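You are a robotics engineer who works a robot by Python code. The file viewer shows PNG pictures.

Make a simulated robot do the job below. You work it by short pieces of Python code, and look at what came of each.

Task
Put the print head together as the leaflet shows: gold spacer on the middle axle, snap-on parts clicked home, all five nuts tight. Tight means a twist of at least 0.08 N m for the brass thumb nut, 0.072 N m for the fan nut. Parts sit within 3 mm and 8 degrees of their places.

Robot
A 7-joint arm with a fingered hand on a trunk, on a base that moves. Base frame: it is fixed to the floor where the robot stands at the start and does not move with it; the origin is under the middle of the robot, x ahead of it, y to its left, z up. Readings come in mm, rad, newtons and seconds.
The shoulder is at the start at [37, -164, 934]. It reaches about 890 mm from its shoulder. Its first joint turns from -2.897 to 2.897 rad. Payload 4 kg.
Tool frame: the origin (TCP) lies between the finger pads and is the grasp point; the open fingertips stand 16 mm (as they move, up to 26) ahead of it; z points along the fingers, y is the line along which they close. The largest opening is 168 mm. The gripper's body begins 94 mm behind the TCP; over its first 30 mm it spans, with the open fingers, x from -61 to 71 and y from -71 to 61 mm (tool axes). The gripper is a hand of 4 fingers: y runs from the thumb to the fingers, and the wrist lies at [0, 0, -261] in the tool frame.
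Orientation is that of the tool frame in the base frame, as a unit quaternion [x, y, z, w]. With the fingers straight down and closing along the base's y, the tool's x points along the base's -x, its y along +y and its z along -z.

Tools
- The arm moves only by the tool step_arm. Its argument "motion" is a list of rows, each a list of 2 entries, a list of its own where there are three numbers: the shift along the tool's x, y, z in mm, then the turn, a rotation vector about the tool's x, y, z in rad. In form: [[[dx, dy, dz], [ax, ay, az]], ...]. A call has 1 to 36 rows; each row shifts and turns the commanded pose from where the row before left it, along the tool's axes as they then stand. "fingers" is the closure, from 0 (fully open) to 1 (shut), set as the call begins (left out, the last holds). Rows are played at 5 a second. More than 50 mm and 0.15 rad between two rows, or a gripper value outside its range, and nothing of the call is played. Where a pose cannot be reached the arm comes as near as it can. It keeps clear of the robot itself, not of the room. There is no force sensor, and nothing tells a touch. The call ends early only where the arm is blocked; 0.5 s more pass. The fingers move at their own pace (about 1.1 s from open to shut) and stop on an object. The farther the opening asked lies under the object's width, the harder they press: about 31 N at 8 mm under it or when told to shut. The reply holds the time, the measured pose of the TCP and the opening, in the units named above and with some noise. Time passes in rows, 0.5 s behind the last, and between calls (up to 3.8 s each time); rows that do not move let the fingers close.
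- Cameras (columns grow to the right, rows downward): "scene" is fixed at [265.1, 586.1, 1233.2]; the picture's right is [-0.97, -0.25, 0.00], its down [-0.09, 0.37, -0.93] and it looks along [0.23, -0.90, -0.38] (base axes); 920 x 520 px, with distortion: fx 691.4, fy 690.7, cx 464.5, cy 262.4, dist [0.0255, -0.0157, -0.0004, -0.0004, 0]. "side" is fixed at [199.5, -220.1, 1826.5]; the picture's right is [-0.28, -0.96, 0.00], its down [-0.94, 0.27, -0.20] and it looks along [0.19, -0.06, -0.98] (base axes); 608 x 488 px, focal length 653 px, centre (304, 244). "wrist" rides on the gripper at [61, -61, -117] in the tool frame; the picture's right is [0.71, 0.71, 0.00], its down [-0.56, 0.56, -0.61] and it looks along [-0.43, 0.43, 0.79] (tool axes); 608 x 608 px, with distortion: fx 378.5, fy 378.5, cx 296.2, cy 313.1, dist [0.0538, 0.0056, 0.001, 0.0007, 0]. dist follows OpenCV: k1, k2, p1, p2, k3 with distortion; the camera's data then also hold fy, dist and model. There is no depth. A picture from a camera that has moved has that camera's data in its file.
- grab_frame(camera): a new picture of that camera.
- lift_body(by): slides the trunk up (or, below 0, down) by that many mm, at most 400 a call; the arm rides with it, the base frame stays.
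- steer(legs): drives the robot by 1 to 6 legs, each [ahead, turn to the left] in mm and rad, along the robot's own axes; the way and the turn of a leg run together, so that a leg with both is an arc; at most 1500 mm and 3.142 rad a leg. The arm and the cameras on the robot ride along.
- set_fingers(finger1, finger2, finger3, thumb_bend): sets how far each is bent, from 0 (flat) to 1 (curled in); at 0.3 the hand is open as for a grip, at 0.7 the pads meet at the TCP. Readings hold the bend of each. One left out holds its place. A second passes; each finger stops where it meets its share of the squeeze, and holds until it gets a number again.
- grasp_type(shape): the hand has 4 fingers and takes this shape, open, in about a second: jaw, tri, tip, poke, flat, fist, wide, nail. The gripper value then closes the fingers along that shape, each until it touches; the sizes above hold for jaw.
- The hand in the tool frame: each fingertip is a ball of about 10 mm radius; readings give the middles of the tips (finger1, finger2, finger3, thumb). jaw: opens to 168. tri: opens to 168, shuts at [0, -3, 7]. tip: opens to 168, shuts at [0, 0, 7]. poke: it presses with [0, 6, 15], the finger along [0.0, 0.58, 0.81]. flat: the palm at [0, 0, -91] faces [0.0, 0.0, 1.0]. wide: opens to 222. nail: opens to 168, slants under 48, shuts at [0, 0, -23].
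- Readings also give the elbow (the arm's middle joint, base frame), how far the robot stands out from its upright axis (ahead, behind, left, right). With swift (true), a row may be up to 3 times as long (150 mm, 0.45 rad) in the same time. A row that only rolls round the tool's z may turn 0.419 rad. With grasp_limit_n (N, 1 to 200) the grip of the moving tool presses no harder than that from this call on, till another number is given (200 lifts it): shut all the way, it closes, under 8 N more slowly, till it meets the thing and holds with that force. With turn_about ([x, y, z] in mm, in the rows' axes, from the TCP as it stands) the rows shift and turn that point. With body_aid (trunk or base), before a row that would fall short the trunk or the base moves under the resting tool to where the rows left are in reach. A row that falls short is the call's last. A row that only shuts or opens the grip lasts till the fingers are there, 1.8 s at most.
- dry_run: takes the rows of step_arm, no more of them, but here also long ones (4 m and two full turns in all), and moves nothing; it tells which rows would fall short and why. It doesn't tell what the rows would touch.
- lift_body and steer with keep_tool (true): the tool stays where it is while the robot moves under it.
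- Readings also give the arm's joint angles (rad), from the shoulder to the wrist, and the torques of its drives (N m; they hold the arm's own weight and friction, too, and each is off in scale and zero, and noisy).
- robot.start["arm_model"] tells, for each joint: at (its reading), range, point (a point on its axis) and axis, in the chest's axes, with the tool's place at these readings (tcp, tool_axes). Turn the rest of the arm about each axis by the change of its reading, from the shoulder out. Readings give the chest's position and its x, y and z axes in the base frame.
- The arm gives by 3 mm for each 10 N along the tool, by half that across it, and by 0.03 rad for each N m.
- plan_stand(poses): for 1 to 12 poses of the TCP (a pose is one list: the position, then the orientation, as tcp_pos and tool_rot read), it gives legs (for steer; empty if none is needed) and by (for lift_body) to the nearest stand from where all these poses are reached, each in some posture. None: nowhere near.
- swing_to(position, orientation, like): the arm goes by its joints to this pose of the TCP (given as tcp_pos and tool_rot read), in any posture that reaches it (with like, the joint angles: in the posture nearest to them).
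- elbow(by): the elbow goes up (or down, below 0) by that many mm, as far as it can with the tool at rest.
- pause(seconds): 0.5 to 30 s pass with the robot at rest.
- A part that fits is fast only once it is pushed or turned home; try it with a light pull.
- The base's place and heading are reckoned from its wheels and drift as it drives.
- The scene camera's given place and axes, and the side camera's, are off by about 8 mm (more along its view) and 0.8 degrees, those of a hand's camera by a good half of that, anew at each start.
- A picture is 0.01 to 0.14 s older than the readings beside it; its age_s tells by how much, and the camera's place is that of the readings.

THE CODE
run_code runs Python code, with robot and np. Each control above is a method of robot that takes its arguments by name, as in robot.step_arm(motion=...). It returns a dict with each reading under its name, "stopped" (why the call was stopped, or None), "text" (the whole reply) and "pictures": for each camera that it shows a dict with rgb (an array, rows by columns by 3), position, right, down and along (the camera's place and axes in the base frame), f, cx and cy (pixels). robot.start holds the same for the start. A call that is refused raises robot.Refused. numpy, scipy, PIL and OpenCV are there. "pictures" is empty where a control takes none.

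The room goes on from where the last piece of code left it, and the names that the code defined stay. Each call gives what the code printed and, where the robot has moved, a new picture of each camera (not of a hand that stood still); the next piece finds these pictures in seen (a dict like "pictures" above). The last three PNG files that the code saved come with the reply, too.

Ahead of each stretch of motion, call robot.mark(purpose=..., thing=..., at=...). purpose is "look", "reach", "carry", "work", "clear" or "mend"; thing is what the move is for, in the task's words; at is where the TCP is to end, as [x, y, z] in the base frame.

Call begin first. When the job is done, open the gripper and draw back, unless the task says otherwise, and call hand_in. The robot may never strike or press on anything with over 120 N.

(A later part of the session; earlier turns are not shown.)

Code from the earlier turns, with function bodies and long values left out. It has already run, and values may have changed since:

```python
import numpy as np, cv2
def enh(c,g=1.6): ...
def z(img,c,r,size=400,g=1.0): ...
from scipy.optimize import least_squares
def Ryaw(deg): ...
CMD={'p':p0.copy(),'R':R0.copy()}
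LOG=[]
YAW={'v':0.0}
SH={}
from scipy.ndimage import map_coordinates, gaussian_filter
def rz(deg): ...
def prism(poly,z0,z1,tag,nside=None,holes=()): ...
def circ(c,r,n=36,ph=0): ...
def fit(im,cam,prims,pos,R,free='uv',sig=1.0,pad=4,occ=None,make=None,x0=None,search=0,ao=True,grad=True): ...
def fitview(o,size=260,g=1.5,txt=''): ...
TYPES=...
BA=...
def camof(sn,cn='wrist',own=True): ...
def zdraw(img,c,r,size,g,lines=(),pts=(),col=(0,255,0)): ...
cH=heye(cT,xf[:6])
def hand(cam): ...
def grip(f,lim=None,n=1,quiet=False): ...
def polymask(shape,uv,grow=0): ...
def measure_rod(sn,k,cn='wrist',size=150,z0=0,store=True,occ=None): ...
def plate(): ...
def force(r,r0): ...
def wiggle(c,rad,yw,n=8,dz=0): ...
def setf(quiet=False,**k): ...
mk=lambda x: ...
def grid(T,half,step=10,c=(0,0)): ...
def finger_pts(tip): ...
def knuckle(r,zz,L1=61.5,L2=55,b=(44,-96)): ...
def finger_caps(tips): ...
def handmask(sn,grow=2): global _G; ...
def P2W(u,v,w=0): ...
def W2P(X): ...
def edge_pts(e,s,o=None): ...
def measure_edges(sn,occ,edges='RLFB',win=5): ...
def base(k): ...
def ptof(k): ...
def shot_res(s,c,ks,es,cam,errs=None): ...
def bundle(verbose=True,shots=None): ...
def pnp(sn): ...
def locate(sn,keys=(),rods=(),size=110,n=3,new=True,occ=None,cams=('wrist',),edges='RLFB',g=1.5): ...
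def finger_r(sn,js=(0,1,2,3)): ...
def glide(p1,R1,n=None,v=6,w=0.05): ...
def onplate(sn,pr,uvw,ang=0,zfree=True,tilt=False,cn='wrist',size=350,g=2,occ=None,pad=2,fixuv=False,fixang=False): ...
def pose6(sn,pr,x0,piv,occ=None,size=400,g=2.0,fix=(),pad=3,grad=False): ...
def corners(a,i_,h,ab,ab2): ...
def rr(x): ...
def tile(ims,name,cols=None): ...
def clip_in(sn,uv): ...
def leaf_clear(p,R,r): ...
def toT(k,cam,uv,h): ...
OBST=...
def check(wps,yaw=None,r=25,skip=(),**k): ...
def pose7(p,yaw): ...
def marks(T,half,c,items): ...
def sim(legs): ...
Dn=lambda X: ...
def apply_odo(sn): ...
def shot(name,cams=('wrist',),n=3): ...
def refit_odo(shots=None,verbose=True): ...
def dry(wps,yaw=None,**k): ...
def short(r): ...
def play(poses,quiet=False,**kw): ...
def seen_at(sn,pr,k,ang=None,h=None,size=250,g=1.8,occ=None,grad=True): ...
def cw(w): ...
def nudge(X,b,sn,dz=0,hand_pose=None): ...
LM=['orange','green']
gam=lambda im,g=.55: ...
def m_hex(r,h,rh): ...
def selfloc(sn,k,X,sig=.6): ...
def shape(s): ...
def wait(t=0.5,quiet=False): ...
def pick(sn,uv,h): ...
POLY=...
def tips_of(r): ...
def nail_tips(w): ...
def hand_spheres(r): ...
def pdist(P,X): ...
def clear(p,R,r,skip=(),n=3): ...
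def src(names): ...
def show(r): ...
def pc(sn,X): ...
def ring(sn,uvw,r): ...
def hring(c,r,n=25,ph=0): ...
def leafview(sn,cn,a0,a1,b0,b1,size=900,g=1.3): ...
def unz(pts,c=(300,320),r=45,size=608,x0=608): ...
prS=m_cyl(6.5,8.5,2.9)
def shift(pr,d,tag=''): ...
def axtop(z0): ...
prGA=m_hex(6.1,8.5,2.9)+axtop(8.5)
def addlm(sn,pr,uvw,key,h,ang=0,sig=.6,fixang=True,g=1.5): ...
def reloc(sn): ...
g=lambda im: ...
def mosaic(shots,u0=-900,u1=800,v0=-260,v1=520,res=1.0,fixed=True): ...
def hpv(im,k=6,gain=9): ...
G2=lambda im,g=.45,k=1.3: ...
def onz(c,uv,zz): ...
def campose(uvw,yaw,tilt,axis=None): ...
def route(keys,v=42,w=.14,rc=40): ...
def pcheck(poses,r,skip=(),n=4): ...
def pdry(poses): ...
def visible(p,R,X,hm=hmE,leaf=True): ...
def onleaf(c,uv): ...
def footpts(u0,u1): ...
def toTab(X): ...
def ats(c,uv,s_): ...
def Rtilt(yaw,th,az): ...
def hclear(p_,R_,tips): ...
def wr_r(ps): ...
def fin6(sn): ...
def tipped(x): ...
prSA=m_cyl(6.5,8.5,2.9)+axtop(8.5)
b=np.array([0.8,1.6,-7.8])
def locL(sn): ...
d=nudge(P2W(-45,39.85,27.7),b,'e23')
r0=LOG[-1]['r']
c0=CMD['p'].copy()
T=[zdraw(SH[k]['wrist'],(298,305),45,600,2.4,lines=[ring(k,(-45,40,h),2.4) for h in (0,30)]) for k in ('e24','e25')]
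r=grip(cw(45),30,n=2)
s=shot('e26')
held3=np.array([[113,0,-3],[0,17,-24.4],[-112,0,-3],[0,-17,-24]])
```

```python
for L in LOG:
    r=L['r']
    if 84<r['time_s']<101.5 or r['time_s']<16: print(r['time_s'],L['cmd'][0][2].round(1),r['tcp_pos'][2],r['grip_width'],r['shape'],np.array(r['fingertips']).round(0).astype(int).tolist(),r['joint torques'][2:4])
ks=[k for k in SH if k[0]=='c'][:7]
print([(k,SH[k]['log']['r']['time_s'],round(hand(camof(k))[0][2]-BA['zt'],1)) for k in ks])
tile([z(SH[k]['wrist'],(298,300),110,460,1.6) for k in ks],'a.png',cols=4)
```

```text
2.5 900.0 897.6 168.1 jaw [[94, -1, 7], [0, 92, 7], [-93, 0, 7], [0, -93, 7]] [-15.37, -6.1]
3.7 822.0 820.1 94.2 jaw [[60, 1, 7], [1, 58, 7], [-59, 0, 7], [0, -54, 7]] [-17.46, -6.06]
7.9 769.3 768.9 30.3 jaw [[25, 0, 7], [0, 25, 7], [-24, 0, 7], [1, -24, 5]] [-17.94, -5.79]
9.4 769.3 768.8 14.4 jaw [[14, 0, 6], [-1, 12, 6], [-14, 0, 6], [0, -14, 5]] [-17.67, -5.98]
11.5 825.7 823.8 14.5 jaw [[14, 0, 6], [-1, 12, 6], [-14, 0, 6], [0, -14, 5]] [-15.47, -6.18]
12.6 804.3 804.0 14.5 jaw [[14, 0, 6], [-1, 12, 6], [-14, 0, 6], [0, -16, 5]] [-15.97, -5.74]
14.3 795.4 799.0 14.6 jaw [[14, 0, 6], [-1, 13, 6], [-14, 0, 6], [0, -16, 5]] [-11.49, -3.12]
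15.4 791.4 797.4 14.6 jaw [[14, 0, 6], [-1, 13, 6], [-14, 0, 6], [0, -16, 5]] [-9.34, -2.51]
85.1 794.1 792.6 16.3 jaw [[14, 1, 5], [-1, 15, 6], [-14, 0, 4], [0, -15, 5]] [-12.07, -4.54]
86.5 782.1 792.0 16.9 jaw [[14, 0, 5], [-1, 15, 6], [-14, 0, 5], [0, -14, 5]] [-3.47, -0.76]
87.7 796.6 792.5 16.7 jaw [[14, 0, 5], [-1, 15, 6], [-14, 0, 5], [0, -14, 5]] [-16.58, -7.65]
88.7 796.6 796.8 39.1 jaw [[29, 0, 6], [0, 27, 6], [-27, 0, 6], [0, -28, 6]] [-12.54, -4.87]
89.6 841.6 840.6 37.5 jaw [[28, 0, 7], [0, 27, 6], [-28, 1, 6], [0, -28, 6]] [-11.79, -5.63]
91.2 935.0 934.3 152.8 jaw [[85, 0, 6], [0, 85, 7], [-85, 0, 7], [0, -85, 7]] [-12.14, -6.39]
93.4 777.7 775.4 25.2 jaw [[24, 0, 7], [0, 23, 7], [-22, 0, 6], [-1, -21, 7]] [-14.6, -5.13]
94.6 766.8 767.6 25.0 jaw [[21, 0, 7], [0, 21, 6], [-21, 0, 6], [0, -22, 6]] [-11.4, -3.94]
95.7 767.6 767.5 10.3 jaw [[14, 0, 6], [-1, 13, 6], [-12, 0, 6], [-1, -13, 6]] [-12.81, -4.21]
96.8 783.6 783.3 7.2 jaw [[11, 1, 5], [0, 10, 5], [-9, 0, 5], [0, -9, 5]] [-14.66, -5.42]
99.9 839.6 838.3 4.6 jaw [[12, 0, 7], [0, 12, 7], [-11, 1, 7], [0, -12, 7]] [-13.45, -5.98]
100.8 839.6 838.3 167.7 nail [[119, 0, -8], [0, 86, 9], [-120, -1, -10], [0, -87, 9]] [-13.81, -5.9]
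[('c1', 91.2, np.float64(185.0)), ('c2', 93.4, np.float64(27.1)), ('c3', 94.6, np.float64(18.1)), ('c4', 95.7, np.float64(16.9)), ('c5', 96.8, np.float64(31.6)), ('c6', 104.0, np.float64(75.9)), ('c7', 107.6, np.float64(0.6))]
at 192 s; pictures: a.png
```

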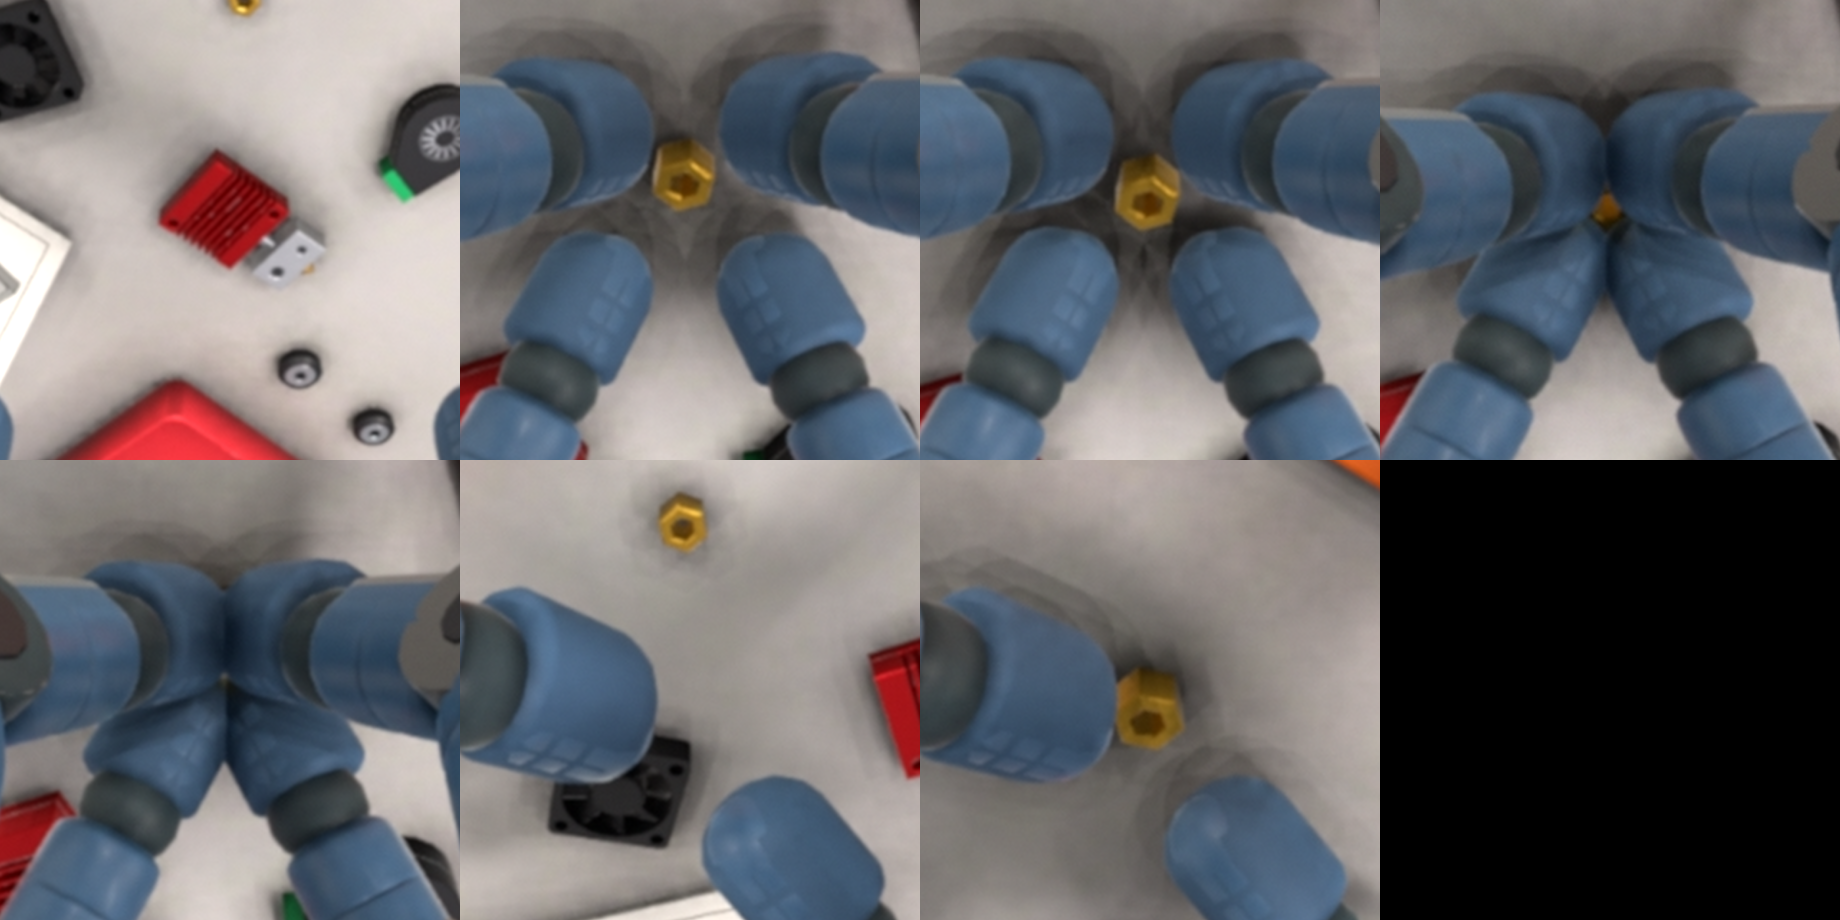

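```python
for k in ('wh1','wh2','wh3','bn1','bn2','bn3'):
    P=base(k); print(k,[(yw,*clear(P+[0,0,17],Ryaw(yw),28,skip=(k,),n=1)[0]) for yw in range(-45,45,15)])
for ax,uv in (('axL',(-45,40)),('axM',(0,0)),('axR',(45,40))):
    for w_ in (26,30.5): print(ax,w_,[(yw,*clear(P2W(*uv,w_),Ryaw(yw),25,skip=(ax,'plate','jig'),n=1)[0]) for yw in range(-45,45,10)])
```

```text
wh1 [(-45, 3.4, 'tray'), (-30, 1.1, 'tray'), (-15, 1.6, 'tray'), (0, 4.8, 'tray'), (15, 13.2, 'tray'), (30, 8.4, 'tray')]
wh2 [(-45, 4.0, 'tray'), (-30, 1.6, 'tray'), (-15, 2.1, 'tray'), (0, 5.3, 'tray'), (15, 11.1, 'tray'), (30, 8.9, 'tray')]
wh3 [(-45, 16.9, 'bn2'), (-30, 9.1, 'bn2'), (-15, 4.1, 'bn2'), (0, 4.1, 'bn2'), (15, 8.9, 'bn2'), (30, 16.6, 'bn2')]
bn1 [(-45, 27.8, 'jig'), (-30, 23.5, 'holder'), (-15, 15.8, 'holder'), (0, 12.8, 'holder'), (15, 15.8, 'red'), (30, 22.0, 'holder')]
bn2 [(-45, 14.3, 'holder'), (-30, 7.2, 'wh3'), (-15, 2.3, 'wh3'), (0, 2.2, 'wh3'), (15, 7.0, 'wh3'), (30, 14.7, 'wh3')]
bn3 [(-45, -3.0, 'guard'), (-30, -1.3, 'guard'), (-15, 4.0, 'guard'), (0, -2.5, 'probe'), (15, -4.8, 'probe'), (30, -1.5, 'guard')]
axL 26 [(-45, -2.3, 'purpL'), (-35, -1.6, 'purpL'), (-25, 0.8, 'purpL'), (-15, 4.8, 'purpL'), (-5, 9.4, 'purpL'), (5, 10.4, 'purpL'), (15, 5.8, 'purpL'), (25, 1.6, 'purpL'), (35, -1.2, 'purpL')]
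axL 30.5 [(-45, 0.0, 'purpL'), (-35, 0.7, 'purpL'), (-25, 2.8, 'purpL'), (-15, 6.1, 'purpL'), (-5, 10.3, 'purpL'), (5, 11.3, 'purpL'), (15, 7.0, 'purpL'), (25, 3.5, 'purpL'), (35, 1.0, 'purpL')]
axM 26 [(-45, -8.4, 'st1'), (-35, -11.0, 'st1'), (-25, -4.2, 'st1'), (-15, 2.1, 'st1'), (-5, 8.5, 'st1'), (5, 10.2, 'st2'), (15, 8.5, 'axR'), (25, 4.6, 'st1'), (35, -1.8, 'st1')]
axM 30.5 [(-45, -8.3, 'st1'), (-35, -10.5, 'st1'), (-25, -4.2, 'st1'), (-15, 2.1, 'st1'), (-5, 8.5, 'st1'), (5, 13.2, 'st2'), (15, 10.3, 'axR'), (25, 4.6, 'st1'), (35, -1.8, 'st1')]
axR 26 [(-45, 6.5, 'purpR'), (-35, 11.1, 'purpR'), (-25, 8.7, 'purpR'), (-15, 4.1, 'purpR'), (-5, 0.3, 'purpR'), (5, -1.8, 'purpR'), (15, -2.2, 'purpR'), (25, -0.9, 'purpR'), (35, 2.1, 'purpR')]
axR 30.5 [(-45, 7.6, 'purpR'), (-35, 11.9, 'purpR'), (-25, 9.6, 'purpR'), (-15, 5.6, 'purpR'), (-5, 2.4, 'purpR'), (5, 0.4, 'purpR'), (15, 0.0, 'purpR'), (25, 1.3, 'purpR'), (35, 3.9, 'purpR')]
at 192 s; pictures: none, as the robot has not moved
```

```python
Wp=base('wh2'); OFF=np.array([0.5,1.2,-2.3]); yw=19
pU=Wp+[0,0,72]-OFF
ps=route([(CMD['p']+[-3,0,55],Ryaw(31)),(P2W(-260,70,70),Ryaw(25)),(pU,Ryaw(yw))],v=42,rc=30); c=pcheck(ps,nail_tips(45)); print(len(ps),c,clear(pU+OFF,Ryaw(yw),100))
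assert c[0][0]>8
robot.mark(purpose='reach',thing='wheel',at=[float(v) for v in Wp+[0,0,17]])
r=play(ps); YAW['v']=yw
r=shape('jaw')
c0=CMD['p'].copy()
r=play([(c0-[0,0,a],CMD['R']) for a in (1,3,6,10,15,21,28,35,41,44)],fingers=cw(36))
s=shot('f1'); prW=TYPES['wheel'][0]
X,_,v=seen_at('f1',prW,'wh2')
tile([enh(s['wrist']['rgb'],1.4),v],'a.png')
```

```text
12 [(15.3, 'purpL'), (19.0, 'axL'), (20.7, 'orange'), (27.0, 'st2')] [(27.6, 'tray'), (42.3, 'block'), (44.9, 'sink')]
t 194.6 stopped None tcp [740.3 -35.7 819.3] d [ 0.5 -3.6 -3.5] w 45.0 bend [0.05, 0.65, 0.05, 0.45] 
   tips [[123.7, -0.6, -12.1], [-0.2, 32.9, -22.6], [-124.0, -0.8, -13.2], [0.6, -32.1, -23.7]] tq [0.89, -0.49, -16.2, -5.89, 0.15, -0.11, 0.0]
t 195.5 stopped None tcp [740.1 -35.8 819.3] d [ 0.3 -3.7 -3.5] w 165.4 bend [0.29, 0.31, 0.29, 0.31] 
   tips [[94.1, -0.5, 6.1], [0.3, 91.7, 6.9], [-94.1, 0.5, 5.6], [-0.2, -90.3, 7.4]] tq [0.59, 0.06, -16.35, -5.96, 0.08, -0.05, -0.01]
t 198.0 stopped None tcp [740.1 -35.2 775.6] d [ 0.3 -3.1 -3.2] w 35.0 bend [0.64, 0.63, 0.63, 0.62] 
   tips [[24.2, -0.2, 5.2], [0.3, 23.9, 5.2], [-23.6, 0.4, 4.4], [-0.8, -24.9, 5.8]] tq [0.16, 0.55, -16.13, -5.87, 0.08, 0.03, -0.03]
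f1 wh2 at [738.23 -29.13 748.47] moved [-2.07  1.74] yaw None in hand [-0.18  2.58 26.37] rms 7.2
at 198 s; pictures: scene, wrist, side, a.png
```

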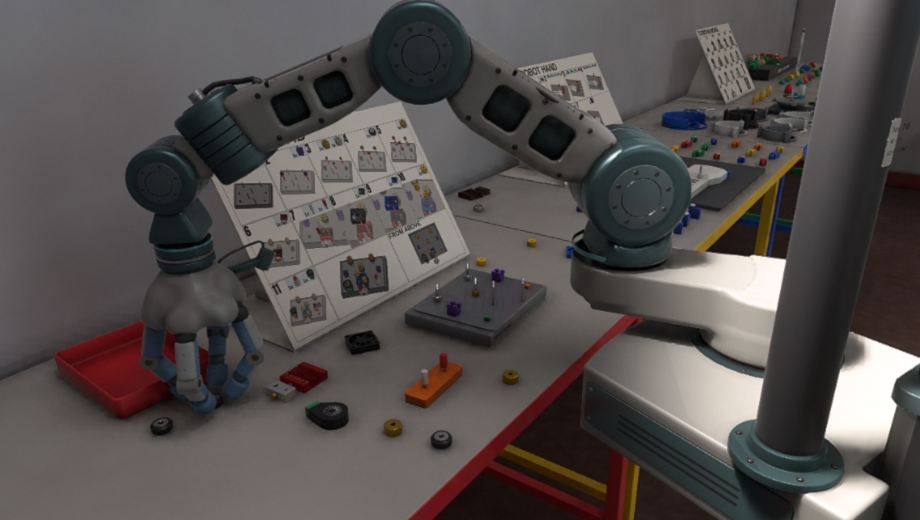

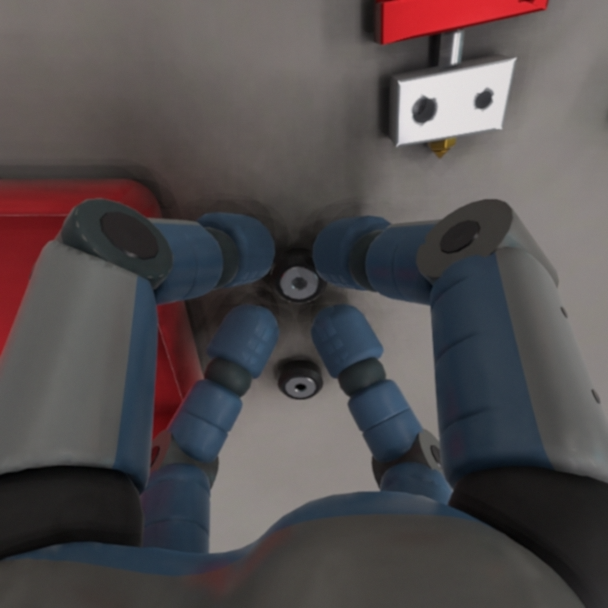

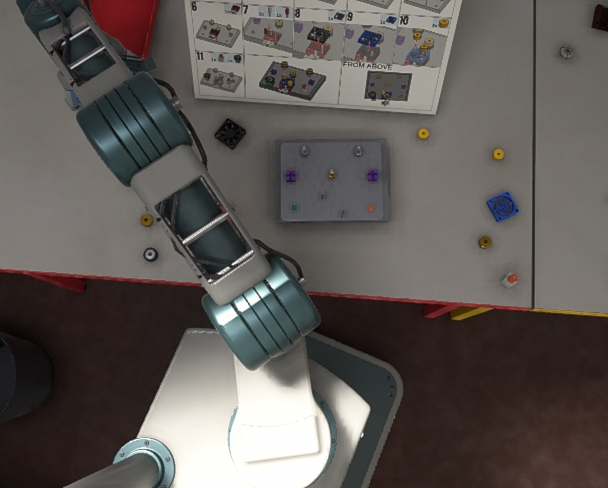

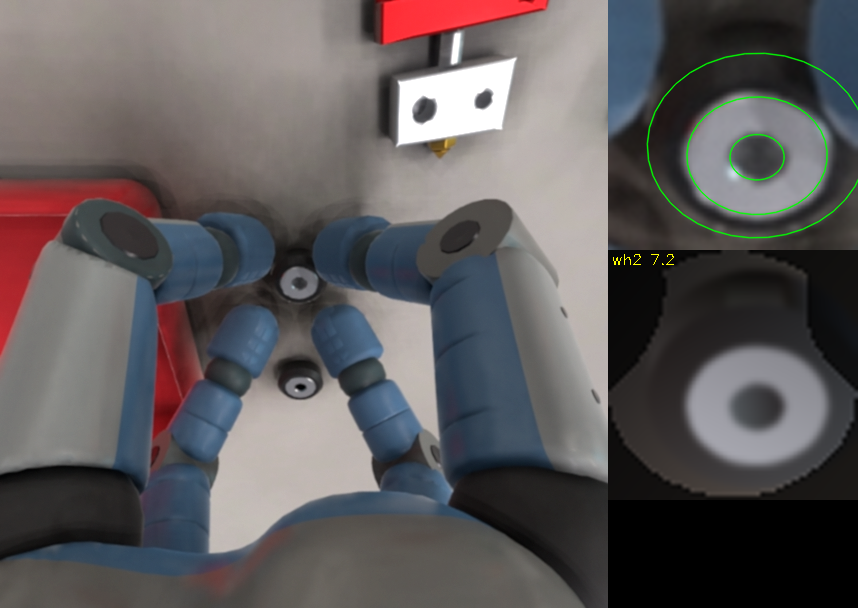

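```python
p,R=hand(camof('f1')); ih=(X-p)@R; r0=LOG[-1]['r']; c0=CMD['p'].copy(); d=R@np.array([ih[0],ih[1],0])*.8; d[2]=0; dz=ih[2]-10.5
r=play([(c0+d*a-[0,0,dz*f],CMD['R']) for a,f in ((.7,.1),(1,.3),(1,.55),(1,.8),(1,1))]); print(force(r,r0))
s=shot('f2',n=5); X2,_,v2=seen_at('f2',prW,'wh2')
tile([z(s['wrist'],(298,300),60,600,2.5),z(s['wrist'],(300,395),35,600,2.5),v2],'a.png')
```

```text
t 199.2 stopped None tcp [740.8 -34.3 769.2] d [ 1.5 -4.2  6.3] w 37.0 bend [0.62, 0.62, 0.62, 0.61] 
   tips [[27.2, 0.0, 5.4], [-0.1, 27.7, 5.9], [-26.3, -0.1, 6.5], [-0.3, -26.7, 6.4]] tq [0.04, -0.28, -8.02, -1.86, -0.13, -0.41, 0.03]
[-0.97 -1.04 17.38]
f2 wh2 at [737.88 -30.29 748.47] moved [-2.42  0.58] yaw None in hand [ 1.52  0.08 17.32] rms 6.4
at 199 s; pictures: scene, wrist, side, a.png
```

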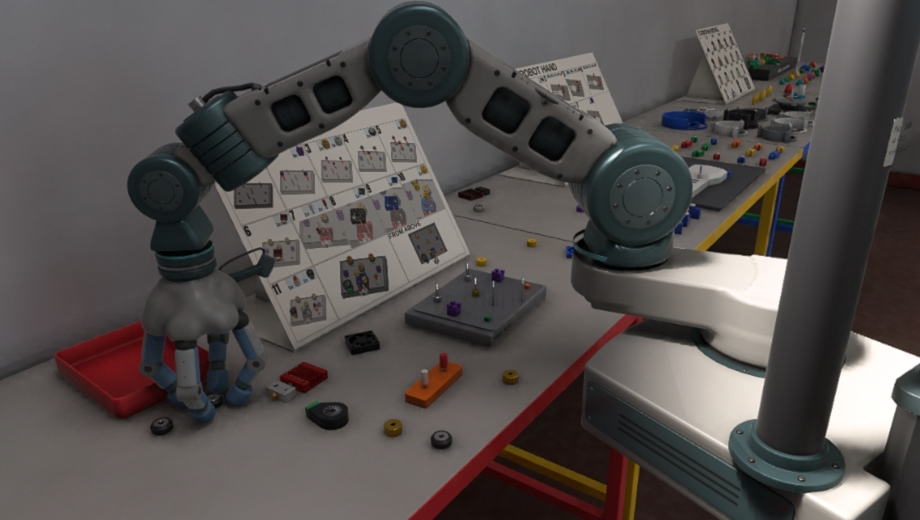

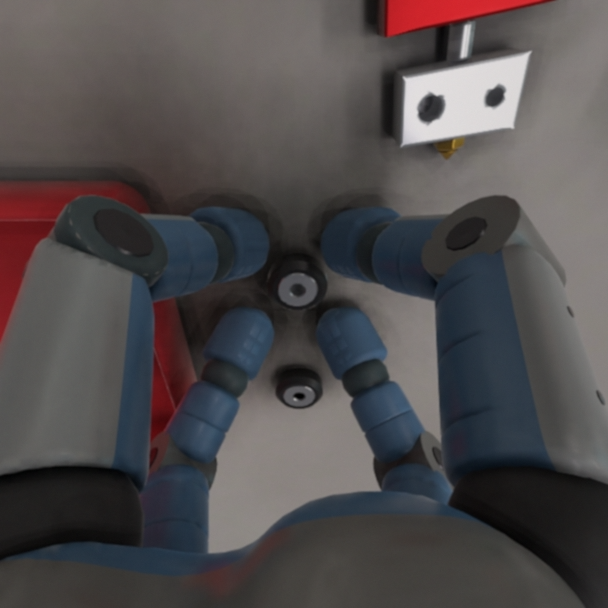

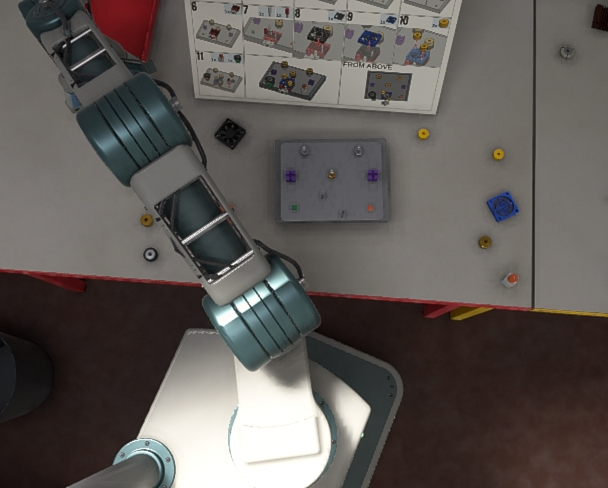

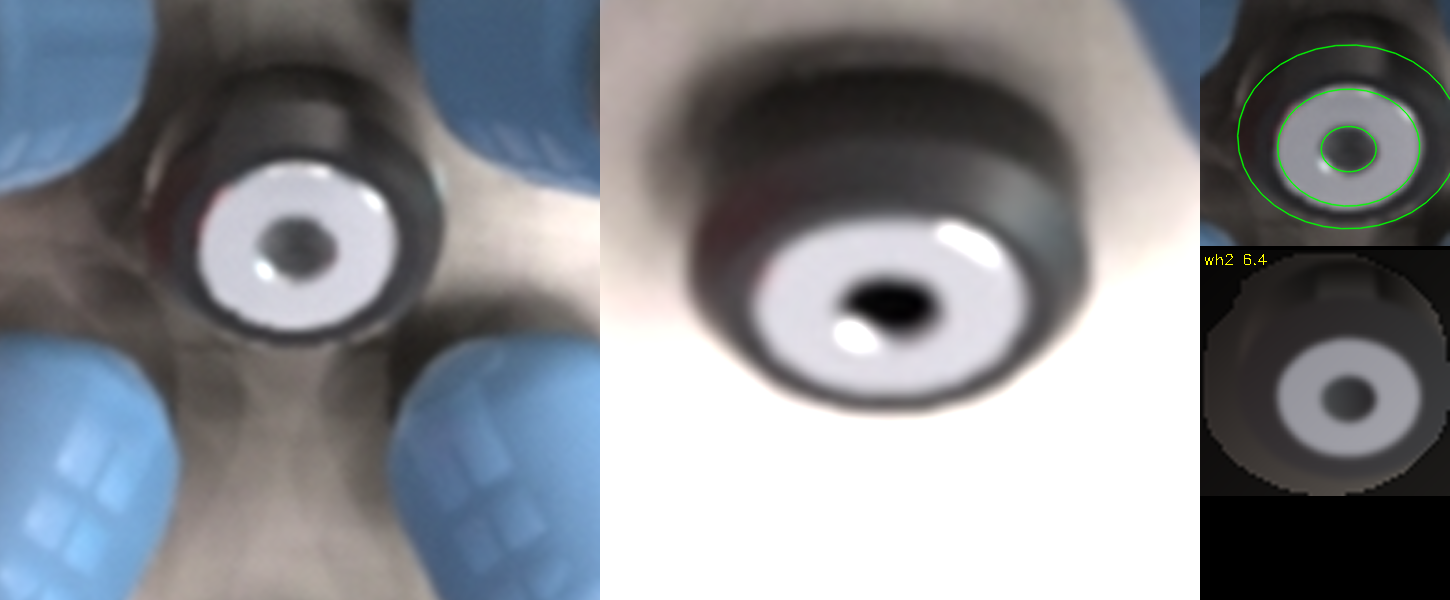

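```python
c0=CMD['p'].copy()
r=play([(c0+CMD['R']@[.8,0,-4.5],CMD['R'])]*2,fingers=1.0,grasp_limit_n=4)
s=shot('f3')
robot.mark(purpose='carry',thing='wheel',at=[float(v) for v in P2W(-45,40,40)])
c0=CMD['p'].copy()
r=play([(c0+[0,0,a],CMD['R']) for a in (2,5,9)])
s=shot('f4')
tile([z(SH[k]['wrist'],(298,300),60,600,2.5) for k in ('f2','f3','f4')],'a.png')
```

```text
t 200.1 stopped None tcp [740.1 -33.2 767.8] d [ 1.6 -2.9  0.4] w 21.4 bend [0.65, 0.65, 0.65, 0.65] 
   tips [[21.1, 0.1, 7.3], [-0.1, 21.0, 6.6], [-20.3, 0.5, 6.1], [-0.1, -19.9, 7.4]] tq [0.54, 0.03, -12.63, -3.74, 0.08, 0.08, -0.07]
t 201.2 stopped None tcp [737.9 -33.8 772.7] d [-0.6 -3.5 -3.7] w 20.6 bend [0.65, 0.65, 0.66, 0.65] 
   tips [[19.6, -0.4, 6.9], [-0.7, 19.9, 6.4], [-19.3, 0.0, 6.0], [0.2, -18.9, 5.9]] tq [0.18, 0.5, -16.36, -5.92, 0.04, 0.03, -0.02]
at 201 s; pictures: scene, wrist, side, a.png
```

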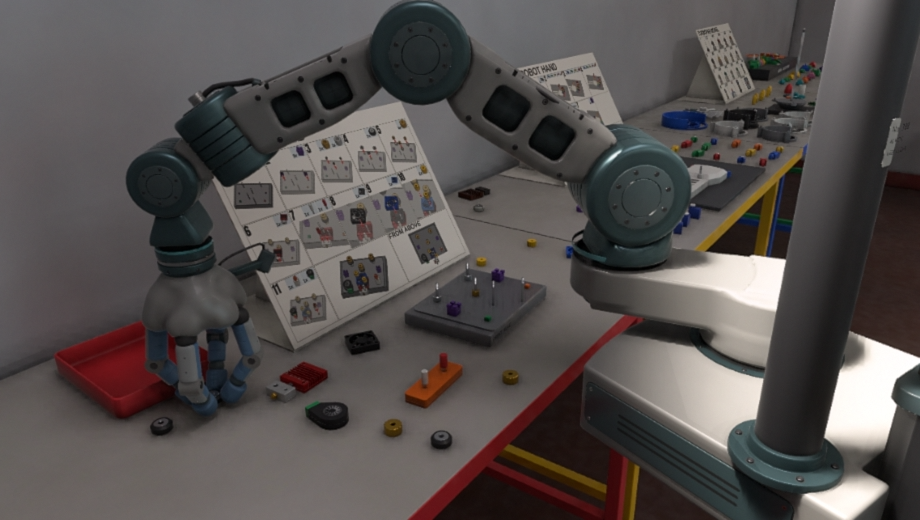

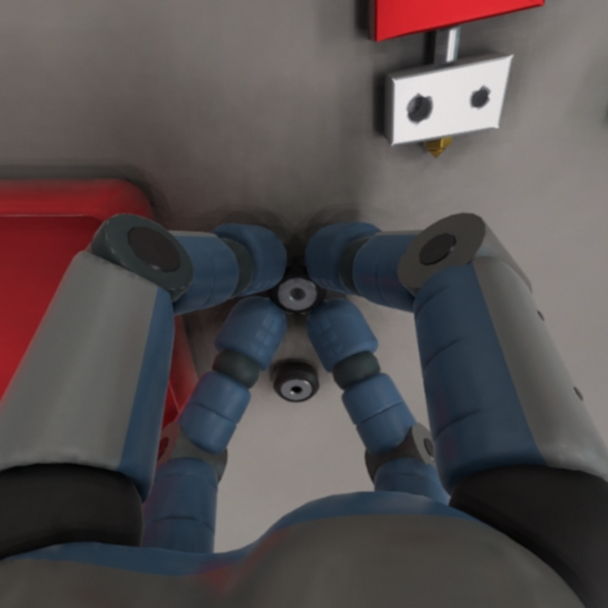

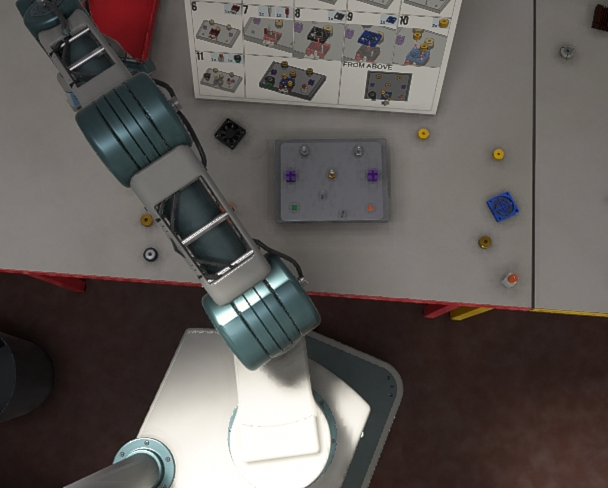

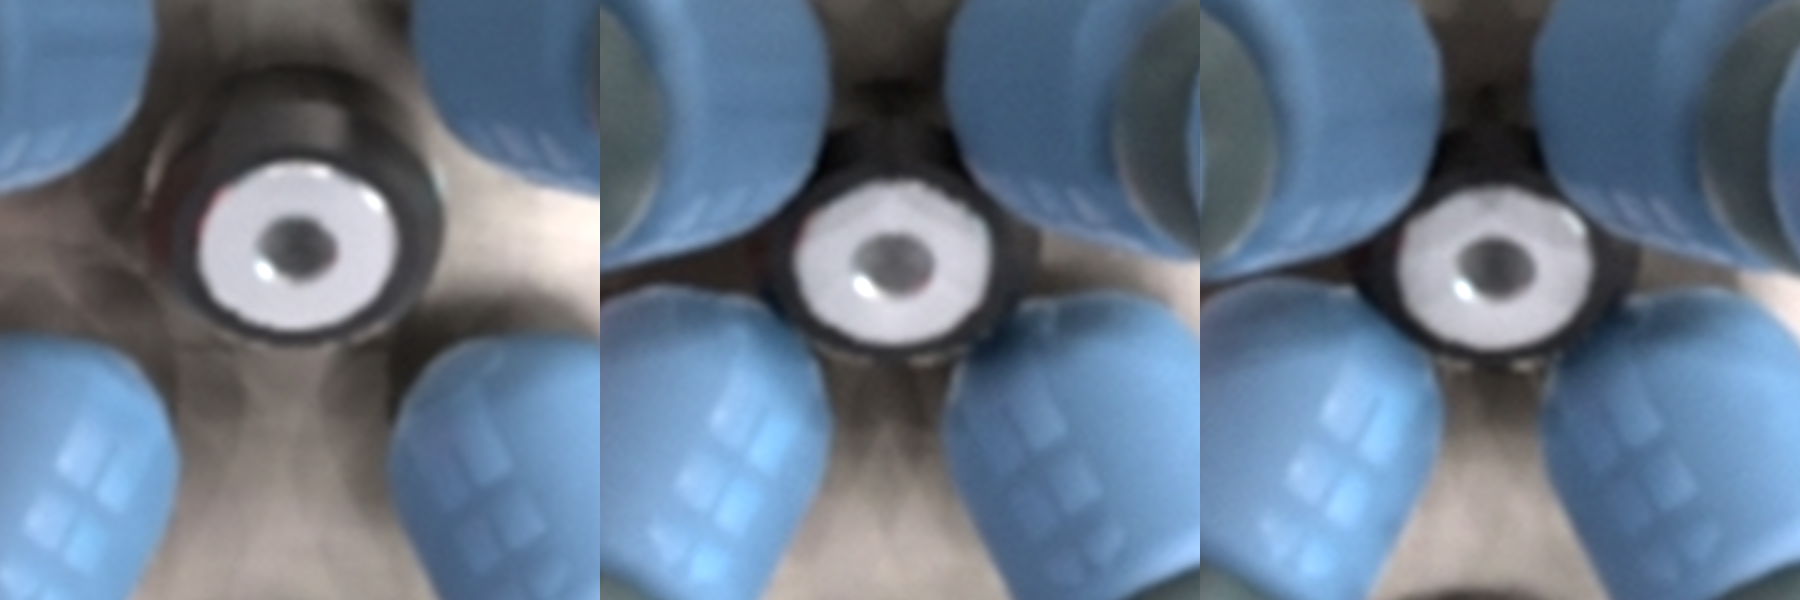

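```python
c0=CMD['p'].copy()
r=play([(c0+[-a*.3,0,a],CMD['R']) for a in (3,8,13)])
s=shot('f5')
prHub=[prism(circ((0,0),9.2),10,10,'t',3),prism(circ((0,0),7.65),10.01,10.01,'d',3,[circ((0,0),2.9)])]
def hubfit(sn,z0=16.5,R_=7.65):
    "wheel hub in the hand: ellipse edge points -> centre at a given height, and the height from its size"
    im=SH[sn]['wrist']['f32'].mean(-1); c=np.array([297.,294.])
    for it in range(3):
        E=[]
        for a in np.linspace(0,2*np.pi,60,endpoint=False):
            dv=np.array([np.cos(a),.85*np.sin(a)]); rr_=np.arange(13,27,.1); pr_=map_coordinates(im,[c[1]+rr_*dv[1],c[0]+rr_*dv[0]],order=1); gq=np.gradient(gaussian_filter(pr_,5)); E.append(c+rr_[gq.argmin()]*dv)
        E=np.array(E); c=E.mean(0)
    D=np.array([cH.ray(e) for e in E])
    def f(x,zz): P=cH.t+D*((zz-cH.t[2])/D[:,2])[:,None]; return np.linalg.norm(P[:,:2]-x[:2],axis=1)-x[2]
    so=least_squares(lambda x:f(x,z0-10),[0,0,7.6],loss='cauchy',f_scale=.1); print(sn,'hub px',c.round(2),'xy,r',so.x,'mad %.2f'%np.median(abs(so.fun))); return so.x
for k in ('f2','f3','f4','f5'): hubfit(k,17.3)
```

```text
t 202.1 stopped None tcp [734.3 -34.2 785.3] d [-0.3 -3.9 -4.1] w 20.6 bend [0.65, 0.65, 0.66, 0.65] 
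   tips [[19.6, -0.4, 6.9], [-0.7, 19.9, 6.4], [-19.3, 0.0, 6.0], [0.2, -18.9, 5.9]] tq [0.66, 0.15, -15.93, -5.98, 0.05, 0.04, 0.0]
f2 hub px [297.23 289.8 ] xy,r [1.41 0.06 7.91] mad 0.09
f3 hub px [296.66 292.68] xy,r [0.14 1.03 7.8 ] mad 0.07
f4 hub px [296.89 293.55] xy,r [-0.18  1.42  7.81] mad 0.09
f5 hub px [296.88 293.43] xy,r [-0.14  1.35  7.87] mad 0.08
at 202 s; pictures: scene, wrist, side
```

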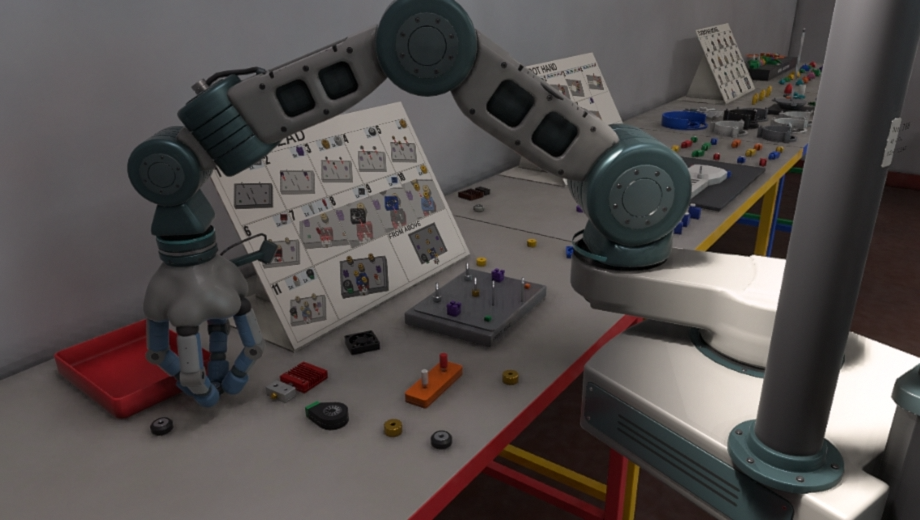

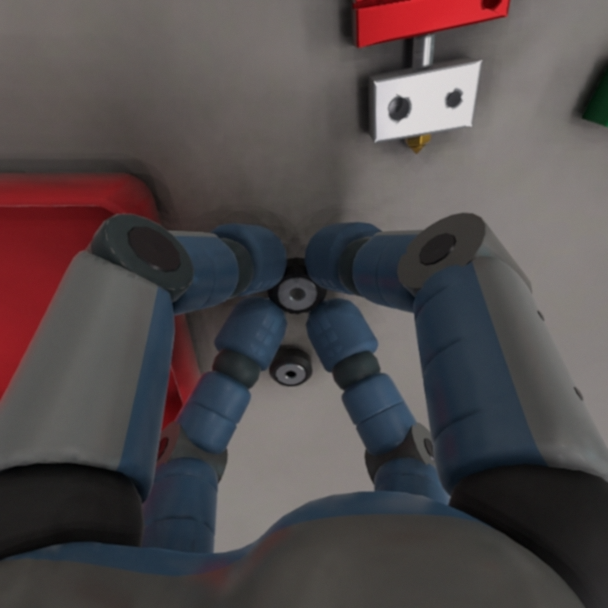

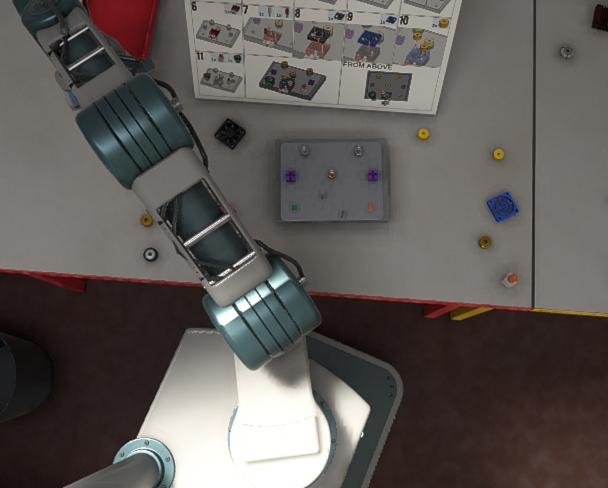

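```python
OBST.pop('wh2',None); b=np.array([0.3,0.9,16.4]); OFF=np.array([0.3,1.3,-2.2])
R=Ryaw(2); tgt=P2W(-45,40,36)-R@b-OFF
ps=route([(P2W(-300,85,55),Ryaw(14)),(P2W(-100,42,72),Ryaw(2)),(tgt+[0,0,14],R),(tgt,R)],v=38,rc=25); c=pcheck(ps,20,skip=('axL',)); print(len(ps),c); assert c[0][0]>8
r=play(ps); YAW['v']=2
prWA=None
def locate2(sn,keys=LM,rods=('st1','st2'),lms=('gold','spL','spR'),edges='RLFB'):
    p,R,V=locate(sn,list(keys),list(rods),edges=edges); c=camof(sn); hm=handmask(sn,0)
    for k in lms:
        pr,uvw,key,h,ang=LMS[k]; uv=c.proj(ptof(key))
        if 8<uv[0]<600 and 8<uv[1]<480 and not hm[int(uv[1]),int(uv[0])]: V.append(addlm(sn,pr,uvw,key,h,ang=ang,sig=.8))
    p,R=reloc(sn); return p,R,V
LMS={'gold':(prGA,(0,0,0),'axM@12',12,25),'spR':(prSA,(45,40,0),'axR@12',12,0),'spL':(prSA,(-45,40,0),'axL@12',12,0)}
p,R,V=locate2('f6',lms=('gold','spR')); print('base',W2P(p+R@b)); hubfit('f6',16.4)
tile(V,'b.png',cols=8)
tile([zdraw(SH['f6']['wrist'],(298,275),60,700,2.0,lines=[ring('f6',(-45,40,h),rr_) for h,rr_ in ((0,6.5),(8.5,6.5),(30,2.4))]+[hring(b,2.9),hring(b-[0,0,10],2.9)])],'a.png')
```

```text
12 [(19.4, 'block'), (26.4, 'purpL'), (29.0, 'axM'), (31.4, 'sink')]
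t 205.0 stopped None tcp [ 544.5 -324.6  827.1] d [-0.3 -4.1 -0.5] w 20.6 bend [0.66, 0.65, 0.66, 0.65] 
   tips [[19.3, -0.6, 6.2], [-0.7, 19.9, 6.4], [-19.3, 0.0, 6.0], [0.3, -17.9, 5.8]] tq [0.2, -0.2, -9.37, -4.82, 0.19, -0.08, 0.03]
f6 hand [ 545.62 -322.53  826.48] +- [0.15 0.36 0.5 ] off [ 0.8  -2.04 -1.12] yaw 1.84 rot err [-8.73  7.03 -2.77] d [-1.02 -0.51 -0.26]
    {'green': [-0.4, 0.3], 'st1@0': [2.9, 1.3], 'L': [0.2, 0.0], 'F': [-0.1, 0.1]}
f6 wrist uvw [0.22 0.02 0.  ] yaw/tilt [25.  0.  0.] sd [0.07 0.06] rms 13.5
f6 wrist uvw [45.44 40.72  0.  ] yaw/tilt [0. 0. 0.] sd [0.04 0.04] rms 10.7
  ->hand [ 545.47 -322.16  825.94] off [ 0.65 -1.66 -1.66]
base [-42.08  41.07  36.53]
f6 hub px [296.41 292.52] xy,r [0.69 0.42 7.61] mad 0.10
at 205 s; pictures: scene, wrist, side, b.png, a.png
```

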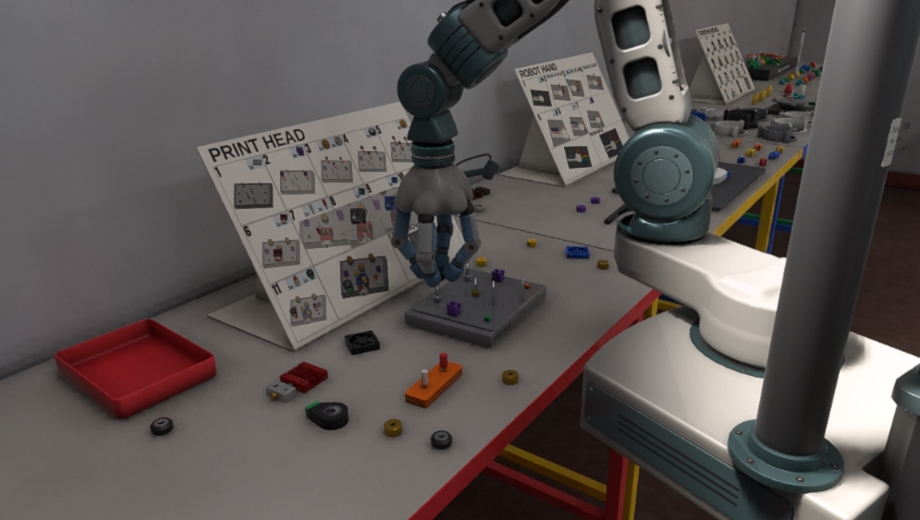

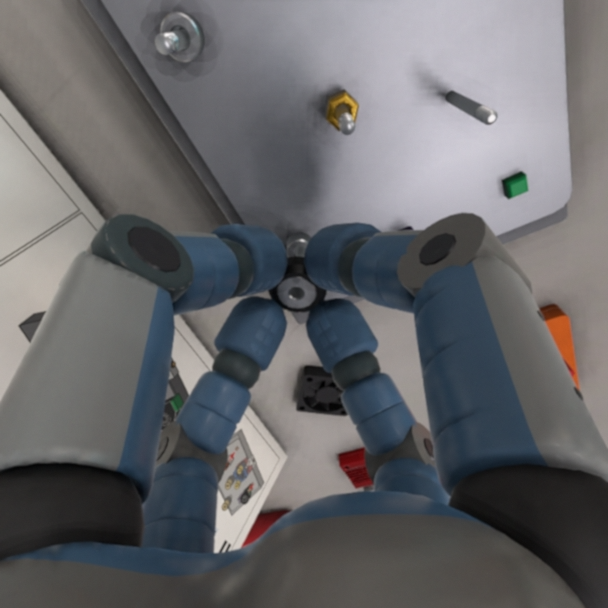

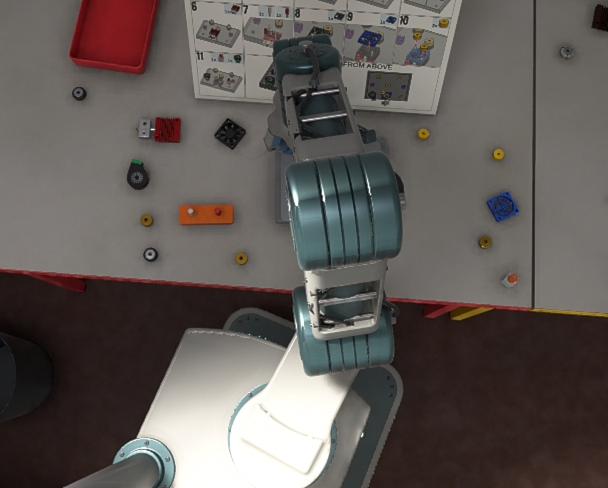

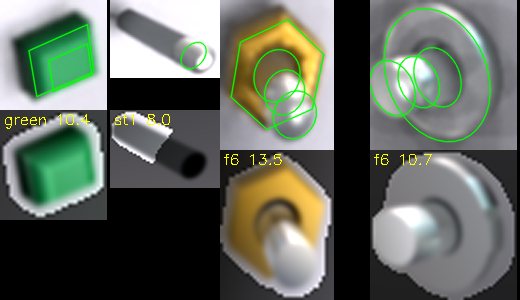

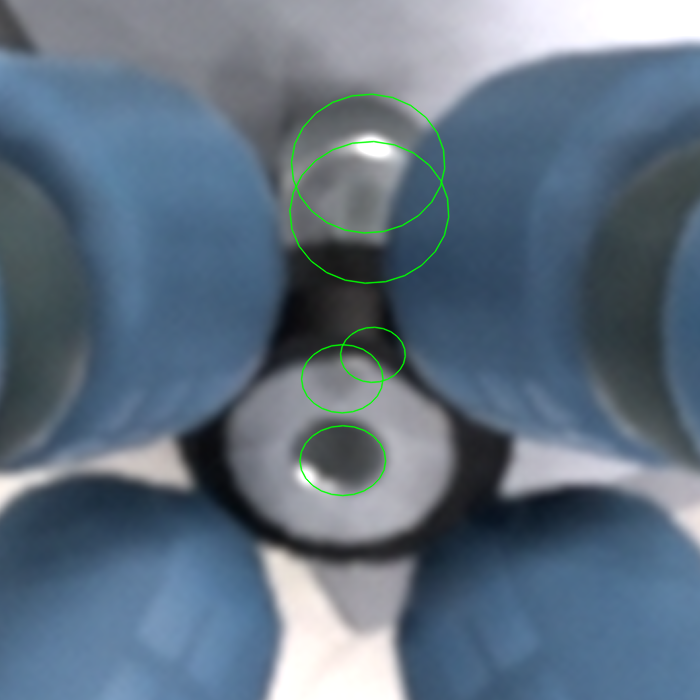

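```python
def two(sn,prs,uv,ang=0):
    "spacer and axle fitted apart"
    im=SH[sn]['wrist']; cam=camof(sn); Rz=rz(BA['pl'][2]-90)
    def mk(x): return [dict(q,poly=(rz(ang)[:2,:2]@q['poly'].T).T+x[2:4],holes=[h+x[2:4] for h in q['holes']]) for q in prs]+axtop(8.5),P2W(x[0],x[1],0),Rz
    x0=np.array([*uv,0,0.]); o=fit(im,cam,*mk(x0),make=mk,x0=(x0,[.1,.1,.1,.1]),occ=handmask(sn,1),pad=2,ao=False)
    print(sn,uv,'axle',o['x'][:2],'spacer rel',o['x'][2:],'rms %.1f'%o['rms']); return fitview(o,260,1.8,sn)
V=[]
locate('d5',LM,['st1','st2'],new=False); V.append(two('d5',m_hex(6.1,8.5,2.9),(0,0),25))
locate('d15',[],['st1','axL'],new=False); V.append(two('d15',m_hex(6.1,8.5,2.9),(0,0),25)); V.append(two('d15',prS,(45,40)))
locate('e26',[],['st1'],new=False); V.append(two('e26',m_hex(6.1,8.5,2.9),(0,0),25)); V.append(two('e26',prS,(-45,40)))
V.append(two('f6',m_hex(6.1,8.5,2.9),(0,0),25)); V.append(two('f6',prS,(45,40)))
tile(V,'a.png')
```

```text
d5 hand [ 494.96 -352.98  786.84] +- [0.04 0.05 0.1 ] off [-0.35 -0.16 -2.77] yaw -28.29 rot err [-1.36  3.32 -5.15] d [ 1.15 -0.46 -0.45]
    {'orange': [-0.5, -0.4], 'green': [-0.0, 0.5], 'st1@0': [0.1, 0.6], 'st2@0': [-0.0, 0.0], 'R': [0.2, 0.2], 'L': [-0.1, 0.2], 'F': [0.0, 0.1], 'B': [0.8, 0.1]}
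d5 (0, 0) axle [ 0.42 -0.54] spacer rel [-0.12  0.24] rms 6.8
d15 hand [ 519.6  -403.48  787.96] +- [0.09 0.05 0.14] off [ 0.55  1.44 -2.92] yaw -128.26 rot err [-2.13  2.52 -4.53] d [-0.77  0.98 -1.2 ]
    {'st1@0': [-0.7, -0.1], 'axL@0': [1.3, 0.5], 'R': [0.1, 0.1], 'B': [0.1, 0.2]}
d15 (0, 0) axle [ 0.09 -0.17] spacer rel [ 0.18 -0.38] rms 15.5
d15 (45, 40) axle [46.65 40.2 ] spacer rel [-0.   -0.38] rms 7.0
e26 hand [ 545.92 -319.39  787.22] +- [0.07 0.16 0.2 ] off [-1.47  1.56 -1.81] yaw 30.63 rot err [-4.32  4.88 -6.46] d [ 0.38 -0.25  0.19]
    {'st1@0': [1.9, 1.8], 'L': [0.1, 0.1], 'B': [-0.0, 0.1]}
e26 (0, 0) axle [-0.53 -0.61] spacer rel [ 0.7  -0.18] rms 21.5
e26 (-45, 40) axle [-44.54  39.18] spacer rel [0.24 1.4 ] rms 6.1
f6 (0, 0) axle [-0.16  0.09] spacer rel [ 0.33 -0.39] rms 12.6
f6 (45, 40) axle [45.11 40.79] spacer rel [ 0.23 -0.43] rms 9.7
at 205 s; pictures: a.png
```

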